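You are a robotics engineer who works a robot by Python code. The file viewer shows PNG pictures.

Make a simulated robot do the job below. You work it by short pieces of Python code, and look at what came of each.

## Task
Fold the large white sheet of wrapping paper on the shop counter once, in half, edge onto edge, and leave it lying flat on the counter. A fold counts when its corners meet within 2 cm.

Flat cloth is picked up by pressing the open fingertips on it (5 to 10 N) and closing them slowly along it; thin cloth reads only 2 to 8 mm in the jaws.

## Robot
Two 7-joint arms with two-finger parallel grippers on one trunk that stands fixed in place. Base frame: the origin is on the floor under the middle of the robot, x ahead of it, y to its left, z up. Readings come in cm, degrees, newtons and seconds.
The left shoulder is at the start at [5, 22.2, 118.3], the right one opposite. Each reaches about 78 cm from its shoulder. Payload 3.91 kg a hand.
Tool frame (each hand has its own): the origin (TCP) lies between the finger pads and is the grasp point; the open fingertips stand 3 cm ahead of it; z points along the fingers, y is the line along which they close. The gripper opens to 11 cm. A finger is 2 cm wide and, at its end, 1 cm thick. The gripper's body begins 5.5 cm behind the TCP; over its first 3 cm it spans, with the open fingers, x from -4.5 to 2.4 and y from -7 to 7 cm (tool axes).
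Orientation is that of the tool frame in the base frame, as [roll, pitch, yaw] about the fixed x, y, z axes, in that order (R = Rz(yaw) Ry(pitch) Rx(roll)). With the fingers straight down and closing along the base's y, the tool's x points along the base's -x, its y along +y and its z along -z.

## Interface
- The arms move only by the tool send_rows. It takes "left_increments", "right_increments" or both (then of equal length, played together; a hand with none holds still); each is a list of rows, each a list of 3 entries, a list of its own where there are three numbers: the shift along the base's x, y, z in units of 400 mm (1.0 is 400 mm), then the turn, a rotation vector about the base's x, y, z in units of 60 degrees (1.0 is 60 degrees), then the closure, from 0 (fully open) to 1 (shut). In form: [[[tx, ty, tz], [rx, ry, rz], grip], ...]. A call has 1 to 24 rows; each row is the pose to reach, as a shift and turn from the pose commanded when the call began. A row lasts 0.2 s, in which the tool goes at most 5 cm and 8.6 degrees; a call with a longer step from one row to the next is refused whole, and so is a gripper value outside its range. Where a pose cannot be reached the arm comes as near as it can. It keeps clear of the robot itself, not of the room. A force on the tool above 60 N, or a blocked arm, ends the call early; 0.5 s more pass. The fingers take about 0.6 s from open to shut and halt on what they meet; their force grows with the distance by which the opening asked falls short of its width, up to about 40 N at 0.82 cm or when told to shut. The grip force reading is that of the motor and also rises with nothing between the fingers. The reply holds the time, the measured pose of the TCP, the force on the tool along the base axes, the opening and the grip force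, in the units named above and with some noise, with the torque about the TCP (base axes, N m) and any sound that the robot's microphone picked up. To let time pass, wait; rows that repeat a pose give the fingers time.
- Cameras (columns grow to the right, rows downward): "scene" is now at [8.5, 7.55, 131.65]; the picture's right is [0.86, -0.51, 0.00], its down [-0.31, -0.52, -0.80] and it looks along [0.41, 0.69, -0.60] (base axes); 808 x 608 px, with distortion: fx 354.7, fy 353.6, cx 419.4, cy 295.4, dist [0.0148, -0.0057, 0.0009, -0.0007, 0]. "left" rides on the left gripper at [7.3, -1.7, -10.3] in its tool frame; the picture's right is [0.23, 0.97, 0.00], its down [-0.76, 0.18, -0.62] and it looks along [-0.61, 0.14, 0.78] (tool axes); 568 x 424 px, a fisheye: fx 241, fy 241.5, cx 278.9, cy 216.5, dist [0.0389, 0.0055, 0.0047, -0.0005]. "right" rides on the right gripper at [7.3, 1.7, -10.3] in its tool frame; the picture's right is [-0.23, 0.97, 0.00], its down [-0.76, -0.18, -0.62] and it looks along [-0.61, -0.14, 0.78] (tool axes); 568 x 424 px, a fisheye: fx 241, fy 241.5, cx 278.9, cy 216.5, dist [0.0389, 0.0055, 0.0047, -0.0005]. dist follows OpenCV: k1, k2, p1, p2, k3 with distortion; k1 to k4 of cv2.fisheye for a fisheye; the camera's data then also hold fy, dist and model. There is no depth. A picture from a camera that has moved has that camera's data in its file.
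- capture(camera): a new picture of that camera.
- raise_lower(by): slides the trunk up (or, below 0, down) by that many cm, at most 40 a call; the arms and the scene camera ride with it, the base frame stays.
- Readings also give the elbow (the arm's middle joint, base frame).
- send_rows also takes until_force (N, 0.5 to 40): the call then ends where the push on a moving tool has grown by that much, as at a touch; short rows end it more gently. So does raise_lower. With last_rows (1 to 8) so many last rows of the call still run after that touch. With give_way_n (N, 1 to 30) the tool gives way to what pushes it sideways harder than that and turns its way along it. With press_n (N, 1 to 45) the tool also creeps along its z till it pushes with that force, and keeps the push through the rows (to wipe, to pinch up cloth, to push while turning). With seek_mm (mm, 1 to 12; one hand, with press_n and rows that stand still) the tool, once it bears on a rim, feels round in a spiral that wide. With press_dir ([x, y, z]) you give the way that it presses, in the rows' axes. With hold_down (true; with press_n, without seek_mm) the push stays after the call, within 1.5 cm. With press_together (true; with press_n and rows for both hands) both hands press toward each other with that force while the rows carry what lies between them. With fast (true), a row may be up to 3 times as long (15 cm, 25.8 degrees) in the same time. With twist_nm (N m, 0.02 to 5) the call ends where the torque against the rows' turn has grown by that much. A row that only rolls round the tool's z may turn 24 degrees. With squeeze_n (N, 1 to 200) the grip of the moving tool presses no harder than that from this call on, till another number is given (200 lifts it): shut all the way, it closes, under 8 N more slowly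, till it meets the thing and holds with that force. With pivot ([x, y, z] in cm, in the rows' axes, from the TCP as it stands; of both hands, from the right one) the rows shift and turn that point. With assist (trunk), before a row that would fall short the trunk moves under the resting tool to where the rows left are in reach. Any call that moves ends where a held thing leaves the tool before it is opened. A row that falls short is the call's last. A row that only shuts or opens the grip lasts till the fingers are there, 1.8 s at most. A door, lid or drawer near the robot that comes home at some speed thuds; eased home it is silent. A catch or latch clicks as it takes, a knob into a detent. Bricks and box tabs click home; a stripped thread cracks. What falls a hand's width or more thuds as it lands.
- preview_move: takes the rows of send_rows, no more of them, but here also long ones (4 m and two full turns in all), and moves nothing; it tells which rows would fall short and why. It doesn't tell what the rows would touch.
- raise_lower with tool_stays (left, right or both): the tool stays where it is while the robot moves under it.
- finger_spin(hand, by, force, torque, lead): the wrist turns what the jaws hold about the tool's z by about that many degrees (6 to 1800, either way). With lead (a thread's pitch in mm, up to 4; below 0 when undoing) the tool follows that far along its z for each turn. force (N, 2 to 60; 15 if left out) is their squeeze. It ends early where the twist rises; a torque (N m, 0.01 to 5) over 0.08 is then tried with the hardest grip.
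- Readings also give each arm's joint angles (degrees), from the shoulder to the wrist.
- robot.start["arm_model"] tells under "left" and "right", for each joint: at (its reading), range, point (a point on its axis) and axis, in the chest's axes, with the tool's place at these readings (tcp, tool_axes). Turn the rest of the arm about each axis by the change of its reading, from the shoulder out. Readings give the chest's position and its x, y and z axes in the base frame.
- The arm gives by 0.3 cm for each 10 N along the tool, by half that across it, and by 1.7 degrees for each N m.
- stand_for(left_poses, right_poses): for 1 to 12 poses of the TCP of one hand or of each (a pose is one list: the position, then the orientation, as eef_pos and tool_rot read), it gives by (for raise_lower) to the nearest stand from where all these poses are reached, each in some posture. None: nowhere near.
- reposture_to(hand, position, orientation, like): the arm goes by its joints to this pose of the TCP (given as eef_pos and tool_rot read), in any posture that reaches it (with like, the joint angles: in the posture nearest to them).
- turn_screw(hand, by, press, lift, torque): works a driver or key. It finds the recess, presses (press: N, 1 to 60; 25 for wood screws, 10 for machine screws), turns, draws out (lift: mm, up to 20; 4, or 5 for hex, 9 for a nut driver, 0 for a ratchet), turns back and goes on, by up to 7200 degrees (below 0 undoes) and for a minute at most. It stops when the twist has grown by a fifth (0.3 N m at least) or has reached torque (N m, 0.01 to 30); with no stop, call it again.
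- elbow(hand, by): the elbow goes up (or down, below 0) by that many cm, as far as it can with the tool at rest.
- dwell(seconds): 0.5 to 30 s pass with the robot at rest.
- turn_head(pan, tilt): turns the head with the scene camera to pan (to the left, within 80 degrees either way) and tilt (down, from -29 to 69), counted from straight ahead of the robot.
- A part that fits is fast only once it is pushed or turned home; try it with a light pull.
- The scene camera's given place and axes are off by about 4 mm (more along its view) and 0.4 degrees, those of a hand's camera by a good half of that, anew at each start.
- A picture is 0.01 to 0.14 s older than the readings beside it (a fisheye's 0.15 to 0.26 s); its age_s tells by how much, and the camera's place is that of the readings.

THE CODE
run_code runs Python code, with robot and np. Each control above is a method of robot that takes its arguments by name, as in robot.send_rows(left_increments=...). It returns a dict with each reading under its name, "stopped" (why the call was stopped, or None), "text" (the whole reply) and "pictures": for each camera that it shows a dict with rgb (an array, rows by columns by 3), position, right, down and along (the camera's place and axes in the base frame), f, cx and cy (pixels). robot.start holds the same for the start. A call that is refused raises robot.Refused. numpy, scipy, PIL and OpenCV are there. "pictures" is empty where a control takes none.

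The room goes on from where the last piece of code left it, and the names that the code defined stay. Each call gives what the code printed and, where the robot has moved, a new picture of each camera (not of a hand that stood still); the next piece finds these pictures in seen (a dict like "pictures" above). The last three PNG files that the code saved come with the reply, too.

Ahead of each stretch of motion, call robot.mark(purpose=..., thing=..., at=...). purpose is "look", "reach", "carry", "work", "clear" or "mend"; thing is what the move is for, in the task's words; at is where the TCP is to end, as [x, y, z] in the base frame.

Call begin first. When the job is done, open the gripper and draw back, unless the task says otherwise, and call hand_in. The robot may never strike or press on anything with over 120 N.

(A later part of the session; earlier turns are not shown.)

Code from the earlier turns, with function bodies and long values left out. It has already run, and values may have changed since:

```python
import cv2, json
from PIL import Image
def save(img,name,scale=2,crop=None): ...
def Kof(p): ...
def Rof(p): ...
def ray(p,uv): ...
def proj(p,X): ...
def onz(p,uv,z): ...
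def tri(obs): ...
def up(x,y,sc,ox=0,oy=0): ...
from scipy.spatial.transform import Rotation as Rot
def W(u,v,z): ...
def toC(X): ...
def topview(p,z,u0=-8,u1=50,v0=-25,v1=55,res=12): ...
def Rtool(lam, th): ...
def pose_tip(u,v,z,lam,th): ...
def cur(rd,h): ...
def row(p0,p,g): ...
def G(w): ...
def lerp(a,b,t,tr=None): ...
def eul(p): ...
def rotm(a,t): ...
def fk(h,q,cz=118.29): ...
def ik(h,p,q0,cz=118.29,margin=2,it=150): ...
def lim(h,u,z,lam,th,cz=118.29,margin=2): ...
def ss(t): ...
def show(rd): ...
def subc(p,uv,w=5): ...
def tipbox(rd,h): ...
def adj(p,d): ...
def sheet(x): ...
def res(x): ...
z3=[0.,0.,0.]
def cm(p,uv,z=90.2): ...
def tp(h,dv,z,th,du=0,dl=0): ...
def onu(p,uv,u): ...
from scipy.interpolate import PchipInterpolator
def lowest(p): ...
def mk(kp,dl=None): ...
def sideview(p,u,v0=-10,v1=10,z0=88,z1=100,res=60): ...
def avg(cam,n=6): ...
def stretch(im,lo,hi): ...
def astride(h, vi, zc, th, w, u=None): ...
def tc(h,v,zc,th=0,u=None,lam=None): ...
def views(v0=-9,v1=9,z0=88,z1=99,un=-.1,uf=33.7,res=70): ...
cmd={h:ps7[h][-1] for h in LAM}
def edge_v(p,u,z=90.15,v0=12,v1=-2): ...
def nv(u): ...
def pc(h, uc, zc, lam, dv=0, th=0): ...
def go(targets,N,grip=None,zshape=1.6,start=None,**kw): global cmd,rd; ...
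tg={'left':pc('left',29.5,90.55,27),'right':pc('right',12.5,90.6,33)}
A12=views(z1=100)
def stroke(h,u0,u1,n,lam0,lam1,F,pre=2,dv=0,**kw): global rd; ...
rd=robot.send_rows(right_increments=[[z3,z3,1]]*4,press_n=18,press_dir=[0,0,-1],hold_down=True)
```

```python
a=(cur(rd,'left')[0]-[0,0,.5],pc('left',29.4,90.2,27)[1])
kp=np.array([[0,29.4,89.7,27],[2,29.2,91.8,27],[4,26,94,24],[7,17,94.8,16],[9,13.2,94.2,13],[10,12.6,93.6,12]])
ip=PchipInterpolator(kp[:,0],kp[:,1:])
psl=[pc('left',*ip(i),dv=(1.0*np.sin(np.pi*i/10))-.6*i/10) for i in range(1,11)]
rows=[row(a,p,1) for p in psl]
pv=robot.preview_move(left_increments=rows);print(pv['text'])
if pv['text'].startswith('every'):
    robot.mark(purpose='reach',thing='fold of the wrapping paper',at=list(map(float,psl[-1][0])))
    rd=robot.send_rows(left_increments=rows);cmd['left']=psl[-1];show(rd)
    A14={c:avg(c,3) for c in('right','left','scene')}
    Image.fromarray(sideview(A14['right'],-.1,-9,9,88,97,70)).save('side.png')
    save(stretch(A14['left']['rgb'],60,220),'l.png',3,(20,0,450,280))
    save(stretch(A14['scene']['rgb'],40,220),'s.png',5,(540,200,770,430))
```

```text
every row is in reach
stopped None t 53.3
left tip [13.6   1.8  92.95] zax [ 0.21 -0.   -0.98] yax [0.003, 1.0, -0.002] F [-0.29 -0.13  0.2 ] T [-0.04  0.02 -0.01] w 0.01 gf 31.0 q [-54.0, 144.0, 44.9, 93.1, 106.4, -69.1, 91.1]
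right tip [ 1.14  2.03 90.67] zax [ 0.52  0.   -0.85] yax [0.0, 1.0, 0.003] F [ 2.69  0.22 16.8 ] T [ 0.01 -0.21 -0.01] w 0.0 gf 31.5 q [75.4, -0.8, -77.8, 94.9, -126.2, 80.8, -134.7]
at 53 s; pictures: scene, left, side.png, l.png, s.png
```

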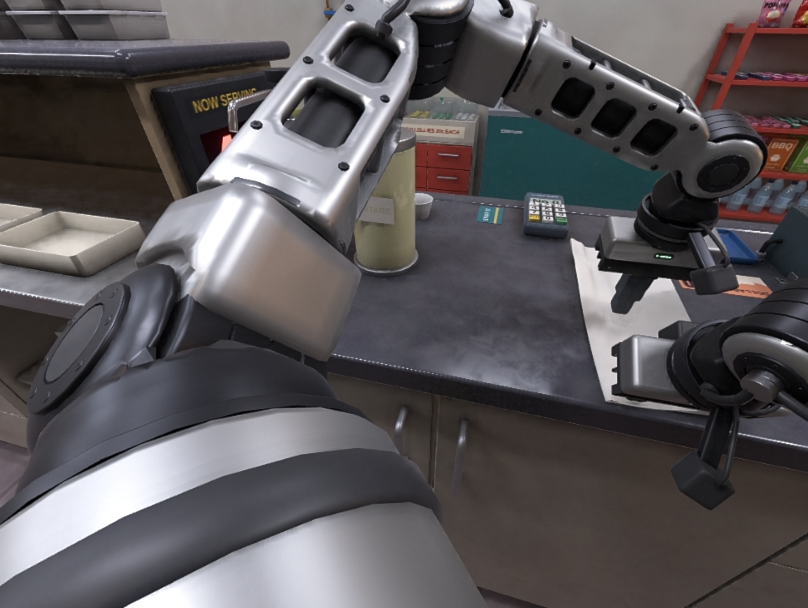

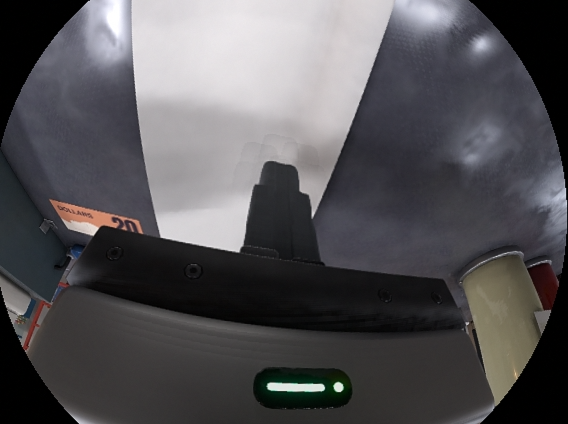

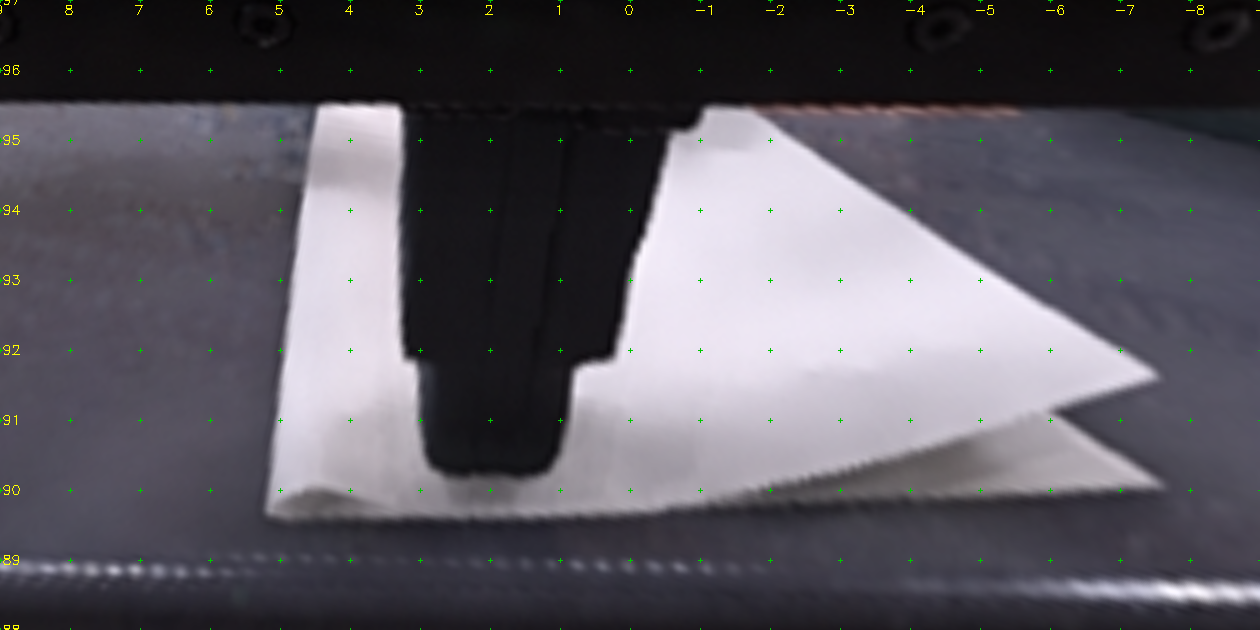

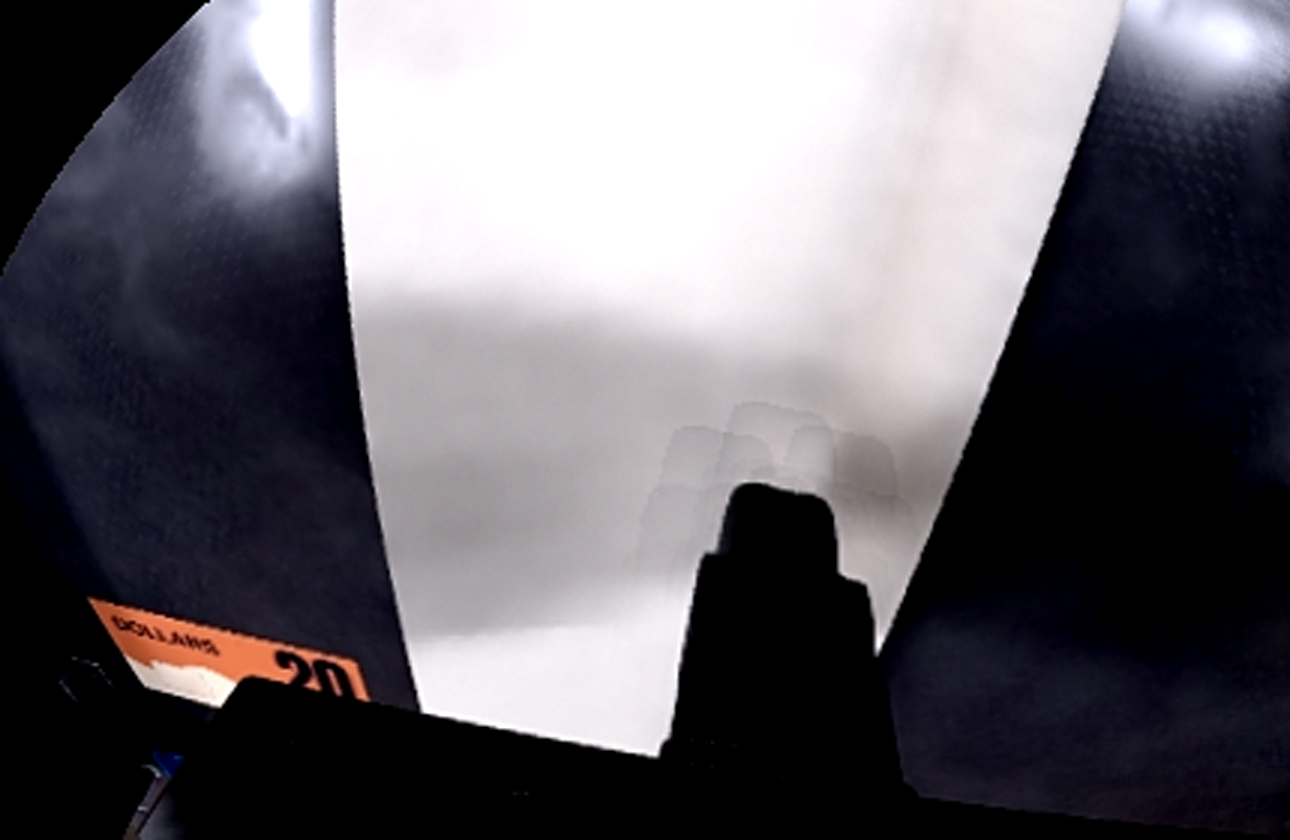

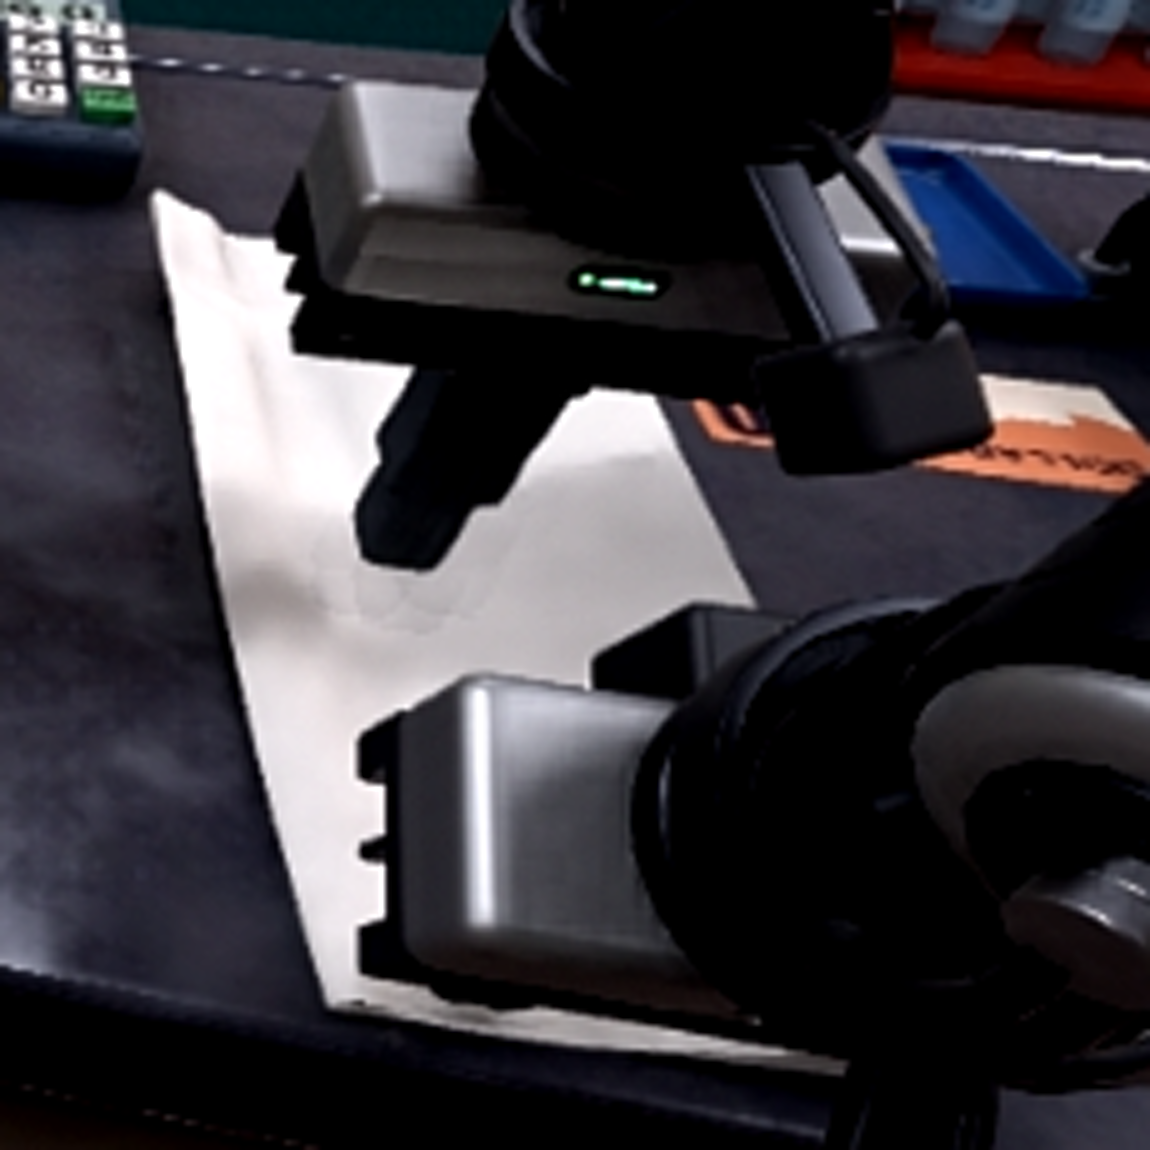

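```python
cmd['left']=(cur(rd,'left')[0],cmd['left'][1])
robot.mark(purpose='work',thing='fold of the wrapping paper',at=list(map(float,pc('left',33,90.2,36)[0])))
a=pc('left',12.2,90.2,14)
chk=[row(cmd['left'],pc('left',12.2+20.8*t,90.0,14+22*t),1) for t in np.linspace(0,1,12)]
print(robot.preview_move(left_increments=chk)['text'])
go({'left':pc('left',12.2,90.5,14)},4,zshape=1.0);show(rd)
stroke('left',12.2,33.0,21,14,36,8,pre=3)
A15={c:avg(c,3) for c in('right','left','scene')}
Image.fromarray(sideview(A15['right'],-.1,-9,9,88,97,70)).save('side.png');Image.fromarray(sideview(A15['left'],33.8,-9,9,88,97,70)).save('far.png')
```

```text
every row is in reach
stopped None t 54.6
left tip [13.19  2.18 90.93] zax [ 0.24  0.   -0.97] yax [0.0, 1.0, 0.002] F [ 0.41 -0.58  0.6 ] T [ 0.01  0.02 -0.06] w 0.01 gf 30.6 q [-54.7, 144.0, 42.8, 96.8, 102.5, -65.7, 95.5]
right tip [ 1.14  2.03 90.67] zax [ 0.52  0.   -0.85] yax [0.0, 1.0, 0.003] F [ 2.06  0.3  18.3 ] T [ 0.04 -0.16 -0.02] w 0.0 gf 31.1 q [75.4, -0.8, -77.8, 94.9, -126.2, 80.7, -134.7]
stopped None t 59.8
left tip [33.52  2.92 90.66] zax [ 0.58 -0.01 -0.81] yax [0.004, 1.0, -0.004] F [-3.62 -0.55  7.1 ] T [ 0.02  0.08 -0.04] w 0.01 gf 31.3 q [-65.6, 147.1, 36.0, 67.1, 88.1, -53.6, 82.9]
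right tip [ 1.14  2.04 90.67] zax [ 0.53  0.   -0.85] yax [-0.0, 1.0, 0.001] F [ 4.23 -0.67 18.3 ] T [ 0.02 -0.25  0.  ] w 0.0 gf 31.4 q [75.3, -0.9, -78.0, 94.9, -126.5, 80.6, -134.5]
None
at 60 s; pictures: scene, left, side.png, far.png
```

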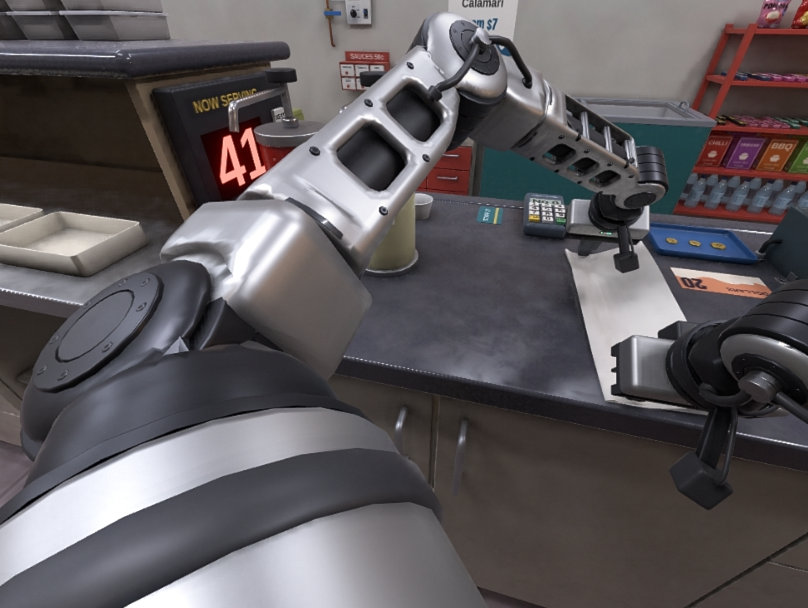

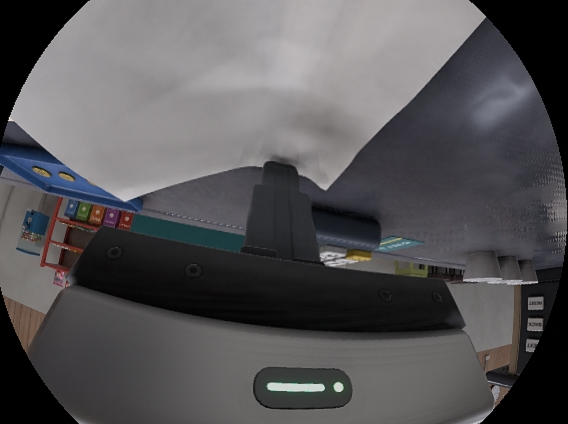

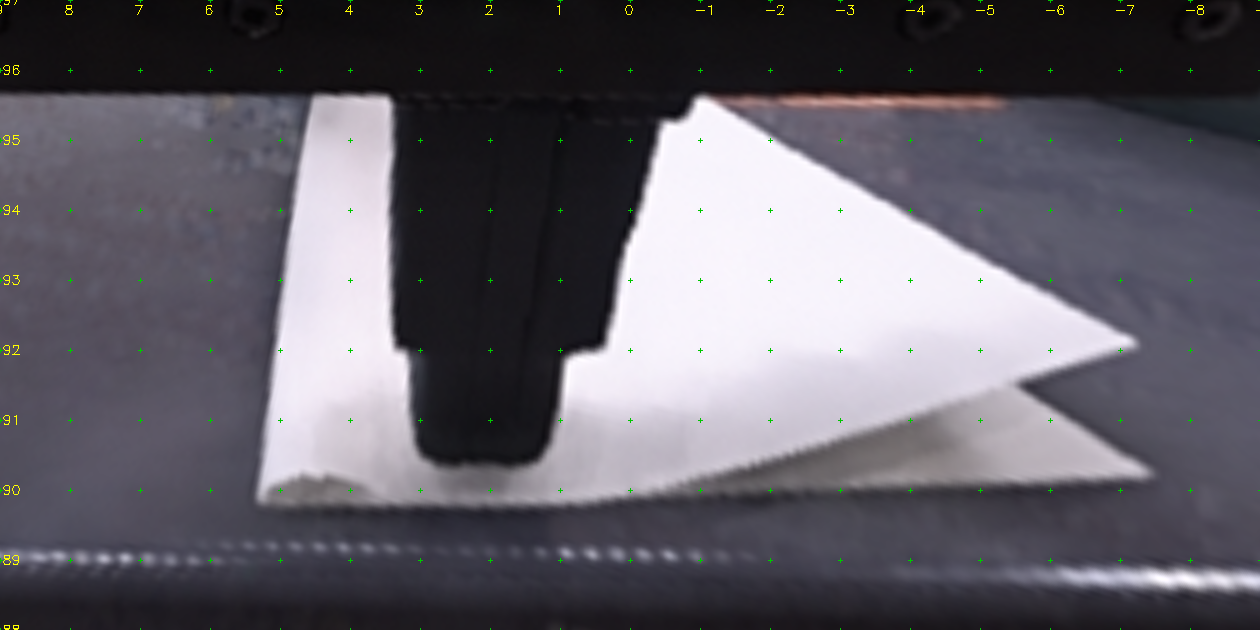

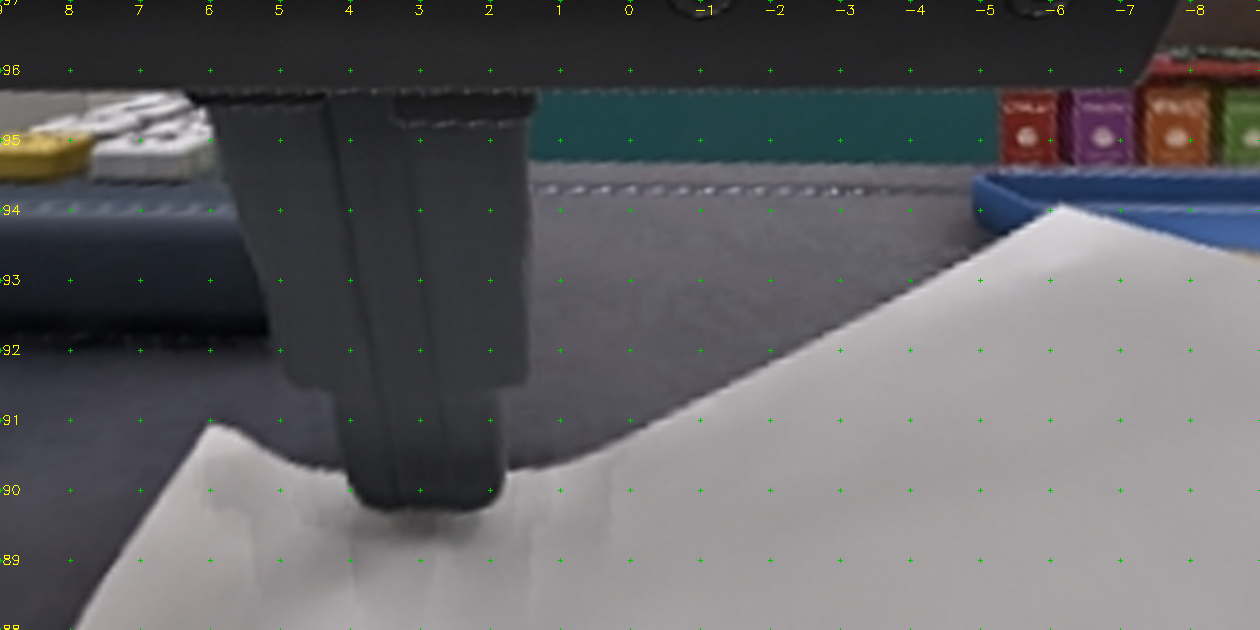

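```python
stt={'left':(cur(rd,'left')[0]-[0,0,.5],pc('left',33,90,36)[1]),'right':(cur(rd,'right')[0]-[0,0,1.0],pc('right',.2,90,30)[1])}
tg={'left':pc('left',28.5,96,27,dv=2.0),'right':pc('right',1.5,96,27,dv=1.5)}
rw={}
for h in tg:
    rows=[]
    for i in range(1,8):
        t=i/7;p=lerp(stt[h],tg[h],ss(max(0,(t-.2)/.8)));p[0][2]=stt[h][0][2]+(tg[h][0][2]-stt[h][0][2])*(1-(1-t)**1.6);rows.append(row(stt[h],p,1))
    rw[h+'_increments']=rows
print(robot.preview_move(**rw)['text'])
robot.mark(purpose='clear',thing='sheet of wrapping paper',at=list(map(float,tg['left'][0])))
rd=robot.send_rows(**rw);show(rd)
cmd={h:(cur(rd,h)[0],tg[h][1]) for h in tg}
A16={c:avg(c,3) for c in('right','left','scene')}
Image.fromarray(sideview(A16['right'],-.1,-9,9,88,99,70)).save('side.png');Image.fromarray(sideview(A16['left'],33.8,-9,9,88,99,70)).save('far.png')
save(stretch(A16['scene']['rgb'],40,220),'s.png',5,(540,200,770,430))
```

```text
every row is in reach
stopped None t 62.5
left tip [29.62  5.24 96.37] zax [ 0.45  0.01 -0.89] yax [0.001, 1.0, 0.006] F [ 0.28 -0.29 -0.2 ] T [-0.01 -0.03 -0.02] w 0.01 gf 30.9 q [-55.0, 141.7, 39.0, 74.4, 97.3, -64.7, 74.7]
right tip [ 2.35  3.17 96.25] zax [ 0.46  0.   -0.89] yax [-0.003, 1.0, -0.0] F [-0.69  0.87  0.3 ] T [0.01 0.03 0.01] w 0.0 gf 30.7 q [83.5, -7.3, -73.1, 86.9, -117.1, 87.5, -137.0]
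at 63 s; pictures: scene, right, left, side.png, far.png, s.png
```

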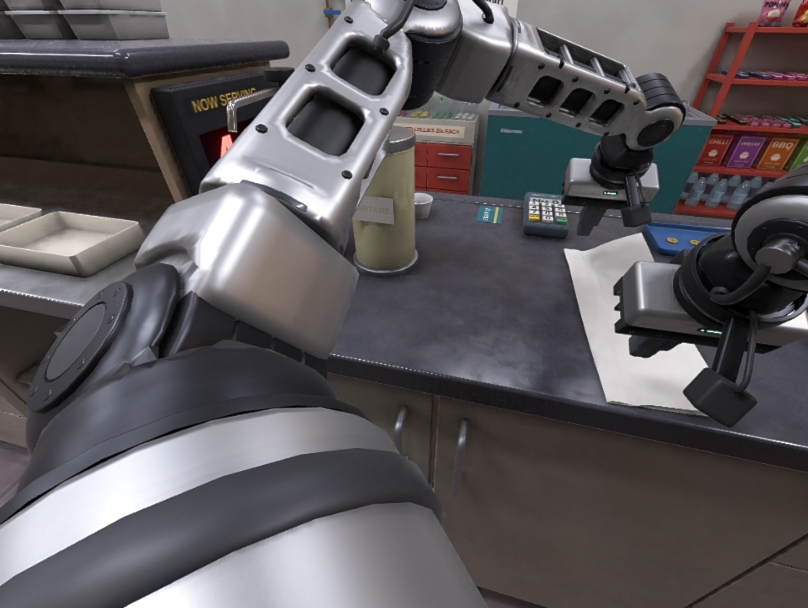

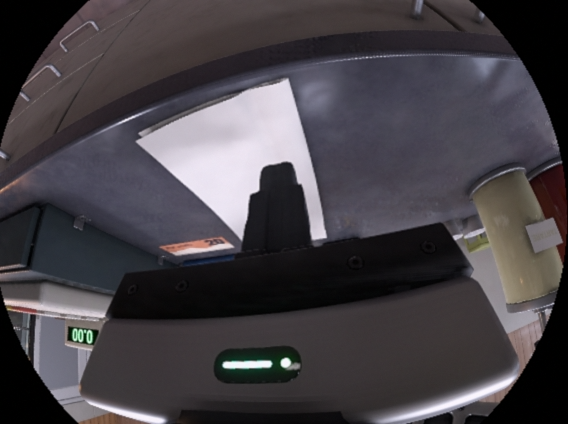

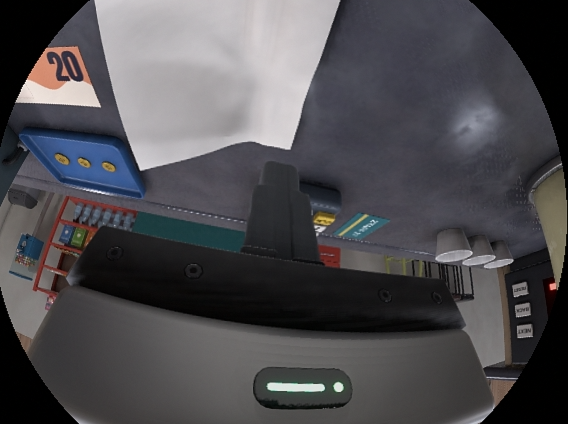

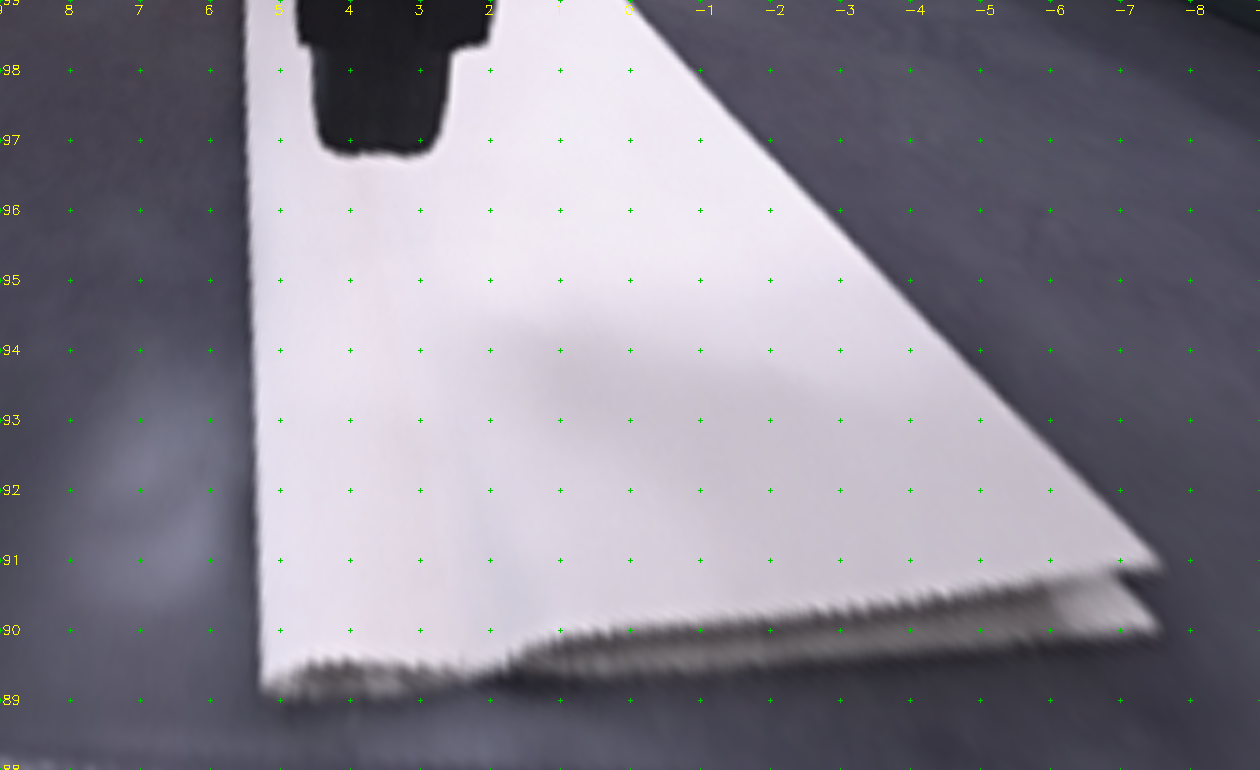

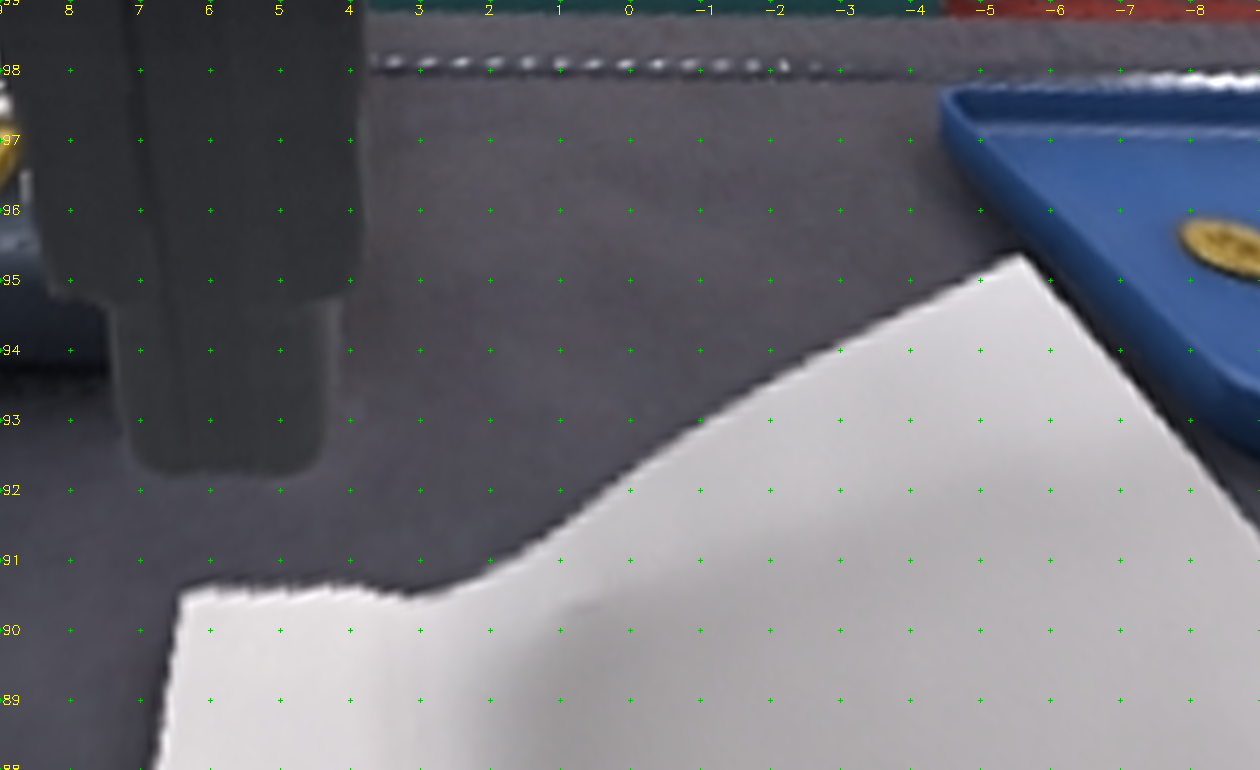

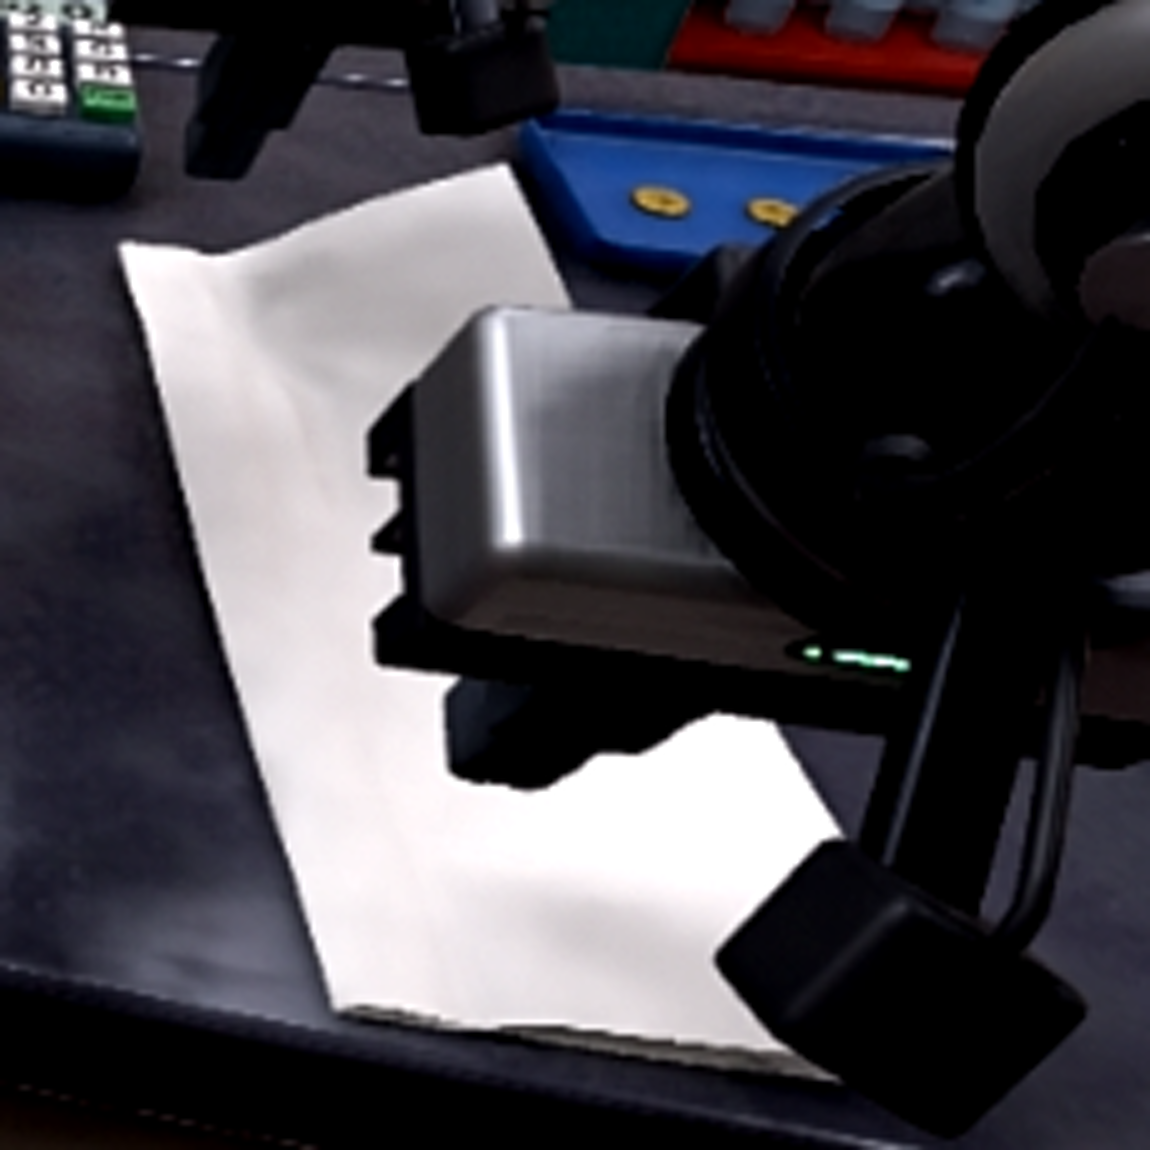

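```python
A16={c:avg(c,8) for c in('left','scene','right')}
def enh(im,lo,hi):
    g=cv2.cvtColor(im,cv2.COLOR_RGB2GRAY);return stretch(np.dstack([g]*3),lo,hi)
save(enh(A16['left']['rgb'],130,215),'l.png',5,(85,0,350,185))
a=topview(A16['scene'],90.3,-3,40,-10,10,26);b=topview(A16['left'],90.3,-3,40,-10,10,26)
Image.fromarray(np.hstack([enh(a,150,225),enh(b,130,215)])).save('top.png')
for nm,ua,ub in (('FRtop',(139,170),(641,233)),('apex far',(291,149),(564,248.5))):
    X,e=tri([(A16['left'],subc(A16['left'],ua,3)),(A16['scene'],subc(A16['scene'],ub,3))]);print(nm,toC(X),e)
```

```text
FRtop [33.4  -5.29 95.47] [0.14, 0.14]
apex far [33.64  6.35 90.64] [0.0, 0.0]
at 63 s; pictures: l.png, top.png
```

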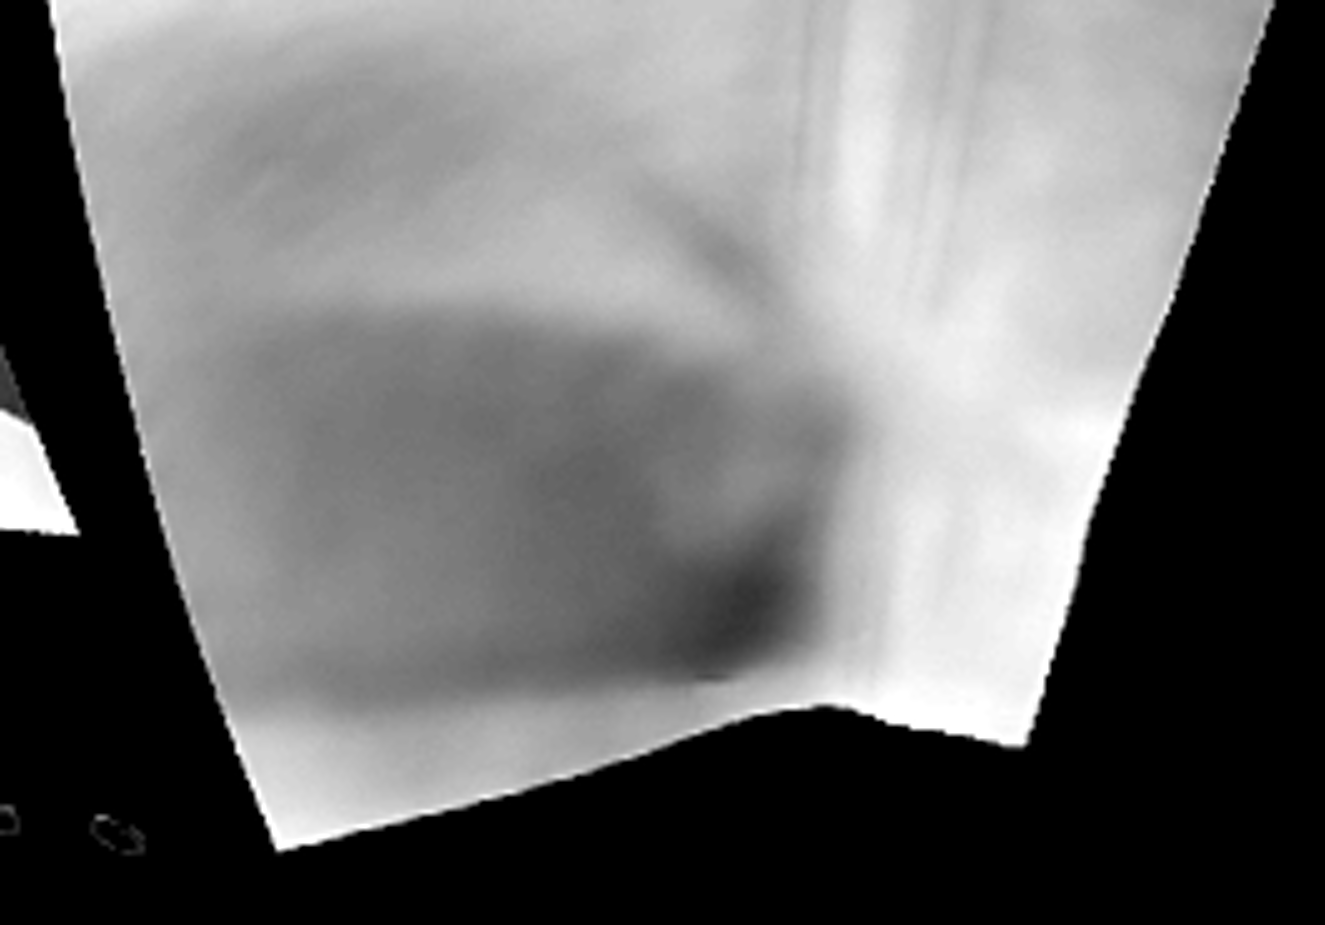

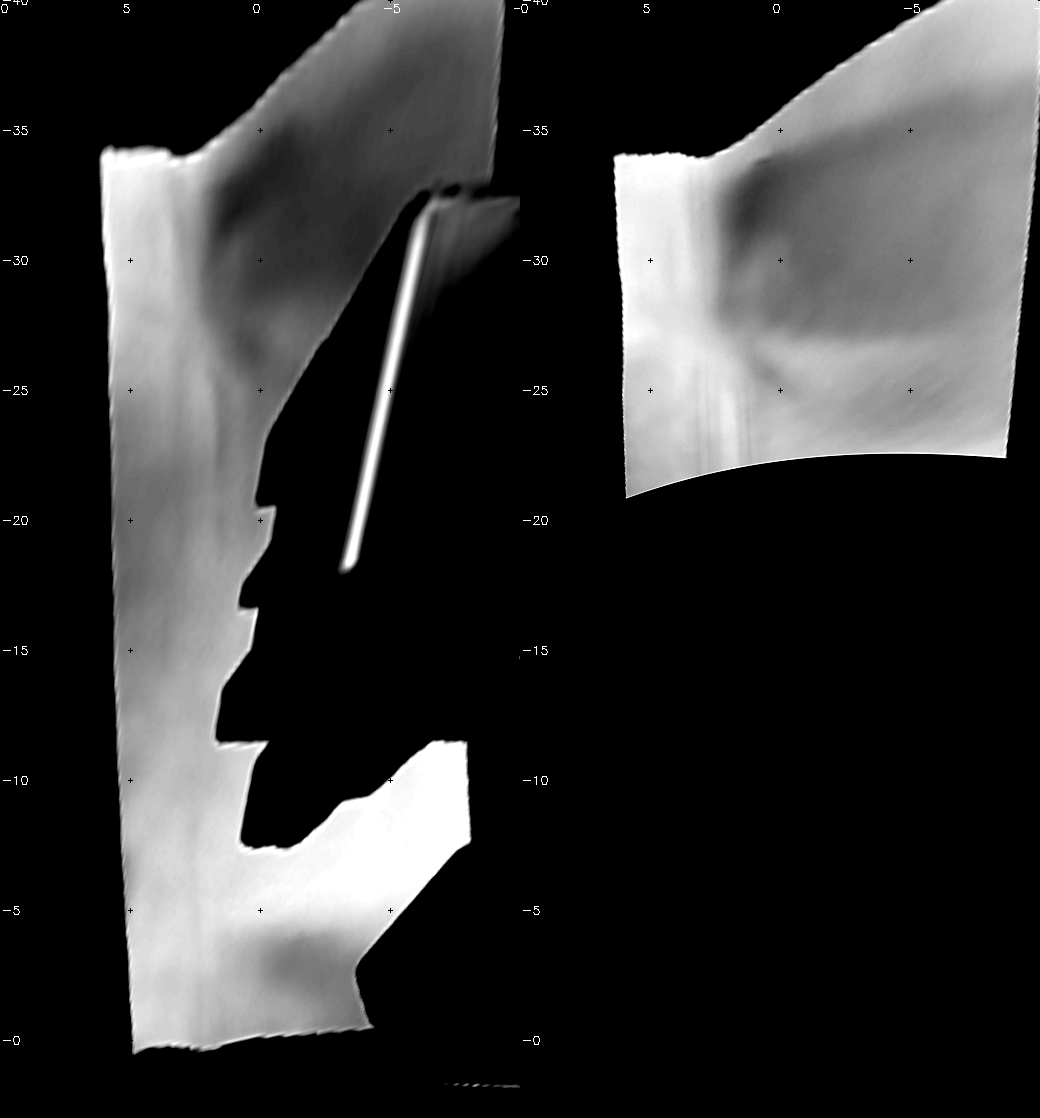

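```python
def pg(uc,vc,zc,lam,psi=0):
    # middle of the fingertips' touching edge at (uc,vc,zc); psi turns the hand about the vertical
    R=Rot.from_rotvec([0,0,np.radians(psi)]).as_matrix()@Rtool(lam,0)
    return W(uc,vc,zc)-R@np.array([.96,0,3]),R
print(np.abs(pg(20,nv(20),90.2,27)[0]-pc('left',20,90.2,27)[0]).max())
for lam,psi in ((30,-10),(27,-15),(25,-20),(20,-25)):
    Lr=[row(cmd['left'],pg(u,1.75+.03*(u-28),90.0,lam,psi),1) for u in np.linspace(22,34.2,7)]
    q,e=ik('left',pg(34.2,1.9,90,lam,psi),rd['left_joint angles'],110.3,1)
    print(lam,psi,robot.preview_move(left_increments=Lr)['text'],round(e,2),q.round())
```

```text
1.4210854715202004e-14
30 -10 left hand would fall short: row 7 (row 7: joint 1, 2 at its end (1 is at the shoulder); short by 1.1 cm and 0.0 degrees; another posture of the arm reaches the last pose; with assist the robot looks for a place from which the rows are in reach) 1.05 [-65. 146.  34.  62. 102. -48.  62.]
27 -15 left hand would fall short: row 7 (row 7: joint 1, 2 at its end (1 is at the shoulder); short by 1.2 cm and 0.0 degrees; another posture of the arm reaches the last pose; with assist the robot looks for a place from which the rows are in reach) 1.13 [-65. 146.  33.  60. 109. -47.  50.]
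25 -20 left hand would fall short: row 7 (row 7: joint 1, 2 at its end (1 is at the shoulder); short by 1.4 cm and 0.0 degrees; another posture of the arm reaches the last pose; with assist the robot looks for a place from which the rows are in reach) 1.2 [-65. 146.  32.  58. 115. -47.  41.]
20 -25 left hand would fall short: row 6, 7 (row 6: joint 1, 2 at its end (1 is at the shoulder); short by 1.1 cm and 0.0 degrees; another posture of the arm reaches the last pose; with assist the robot looks for a place from which the rows are in reach) 2.06 [-65. 146.  32.  55. 124. -49.  29.]
at 63 s; pictures: scene
```

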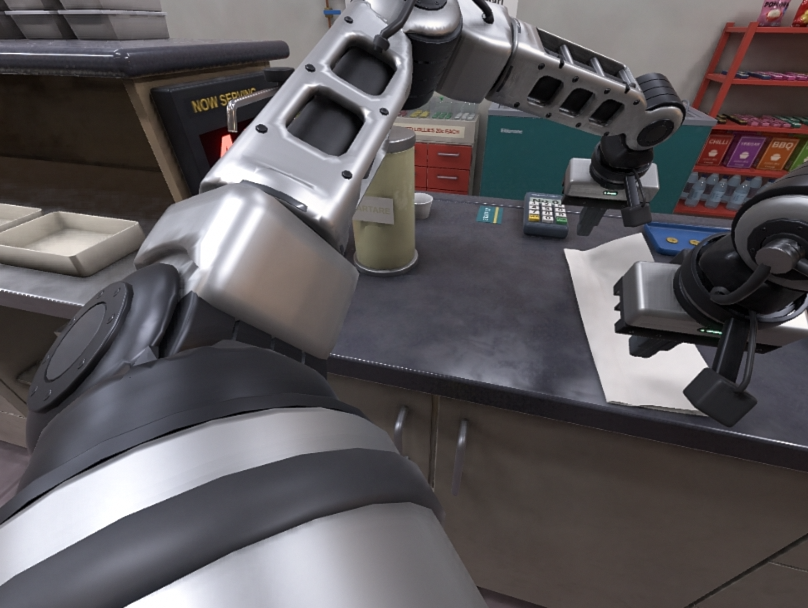

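```python
for lam,psi in ((33,-20),(30,-25),(33,-25),(36,-18),(30,-32)):
    Lr=[row(cmd['left'],pg(u,1.75+.03*(u-28),89.8,lam,psi),1) for u in np.linspace(22,34.2,7)]
    q,e=ik('left',pg(34.2,1.9,89.8,lam,psi),rd['left_joint angles'],110.3,1)
    print(lam,psi,robot.preview_move(left_increments=Lr)['text'],round(e,2),q.round(),round(lowest(pg(30,2,90.2,lam,psi)),1))
```

```text
33 -20 every row is in reach 0.0 [-65. 145.  33.  64. 102. -42.  53.] 96.5
30 -25 every row is in reach 0.01 [-65. 146.  31.  60. 113. -41.  39.] 96.8
33 -25 every row is in reach 0.02 [-65. 143.  34.  64. 103. -40.  46.] 96.5
36 -18 every row is in reach 0.0 [-65. 144.  35.  67.  92. -42.  62.] 95.9
30 -32 every row is in reach 0.0 [-65. 144.  32.  60. 117. -40.  28.] 96.8
at 63 s; pictures: scene
```

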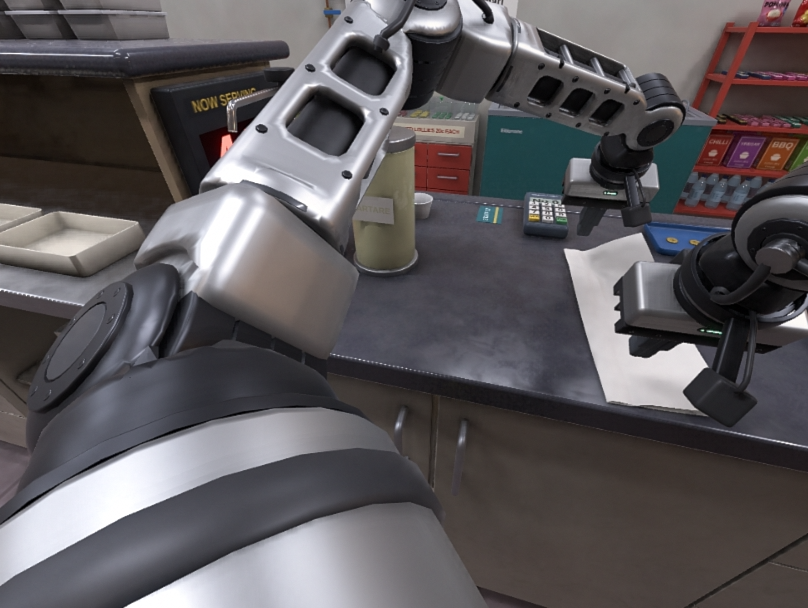

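```python
def vline(u): return 1.8+.03*(u-28)
robot.mark(purpose='work',thing='fold of the wrapping paper',at=list(map(float,pg(34,2,90.2,33,-22)[0])))
go({'left':pg(23,vline(23),90.6,33,-22),'right':pg(2.0,1.3,90.6,27)},8,zshape=1.4);show(rd)
rd=robot.send_rows(right_increments=[[z3,z3,1]]*4,press_n=14,press_dir=[0,0,-1],hold_down=True)
a=pg(23,vline(23),90.2,33,-22)
rows=[[z3,z3,1]]*3+[row(a,pg(u,vline(u),90.2,33,-22),1) for u in np.linspace(23,34.0,14)[1:]]
rd=robot.send_rows(left_increments=rows,press_n=10,press_dir=[0,0,-1]);show(rd)
A17={c:avg(c,3) for c in('right','left','scene')}
Image.fromarray(sideview(A17['right'],-.3,-9,9,88,97,70)).save('side.png');Image.fromarray(sideview(A17['left'],33.8,-9,9,88,97,70)).save('far.png')
```

```text
stopped None t 64.6
left tip [23.81  1.4  91.25] zax [ 0.5  -0.2  -0.84] yax [0.375, 0.927, 0.0] F [ 0.01  0.57 -0.2 ] T [-0.01  0.01 -0.01] w 0.01 gf 31.2 q [-55.6, 138.7, 37.4, 94.2, 79.1, -50.7, 79.9]
right tip [ 2.88  1.27 91.04] zax [ 0.45 -0.   -0.89] yax [0.0, 1.0, -0.003] F [ 0.33 -0.79  0.2 ] T [-0.01 -0.03 -0.01] w 0.0 gf 31.0 q [78.0, -4.9, -76.7, 85.8, -121.0, 82.7, -139.6]
stopped None t 69.5
left tip [34.28  1.5  90.68] zax [ 0.5  -0.21 -0.84] yax [0.379, 0.926, -0.006] F [-8.   -0.15  9.4 ] T [-0.02  0.19  0.03] w 0.01 gf 31.6 q [-67.0, 141.2, 40.6, 65.1, 95.7, -44.5, 51.9]
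right tip [ 2.87  1.29 90.57] zax [ 0.47  0.   -0.88] yax [0.001, 1.0, 0.003] F [ 3.59 -0.58 13.9 ] T [-0.03 -0.2  -0.02] w 0.0 gf 30.8 q [77.2, -4.4, -77.4, 86.3, -122.1, 81.0, -139.2]
at 70 s; pictures: scene, right, left, side.png, far.png
```

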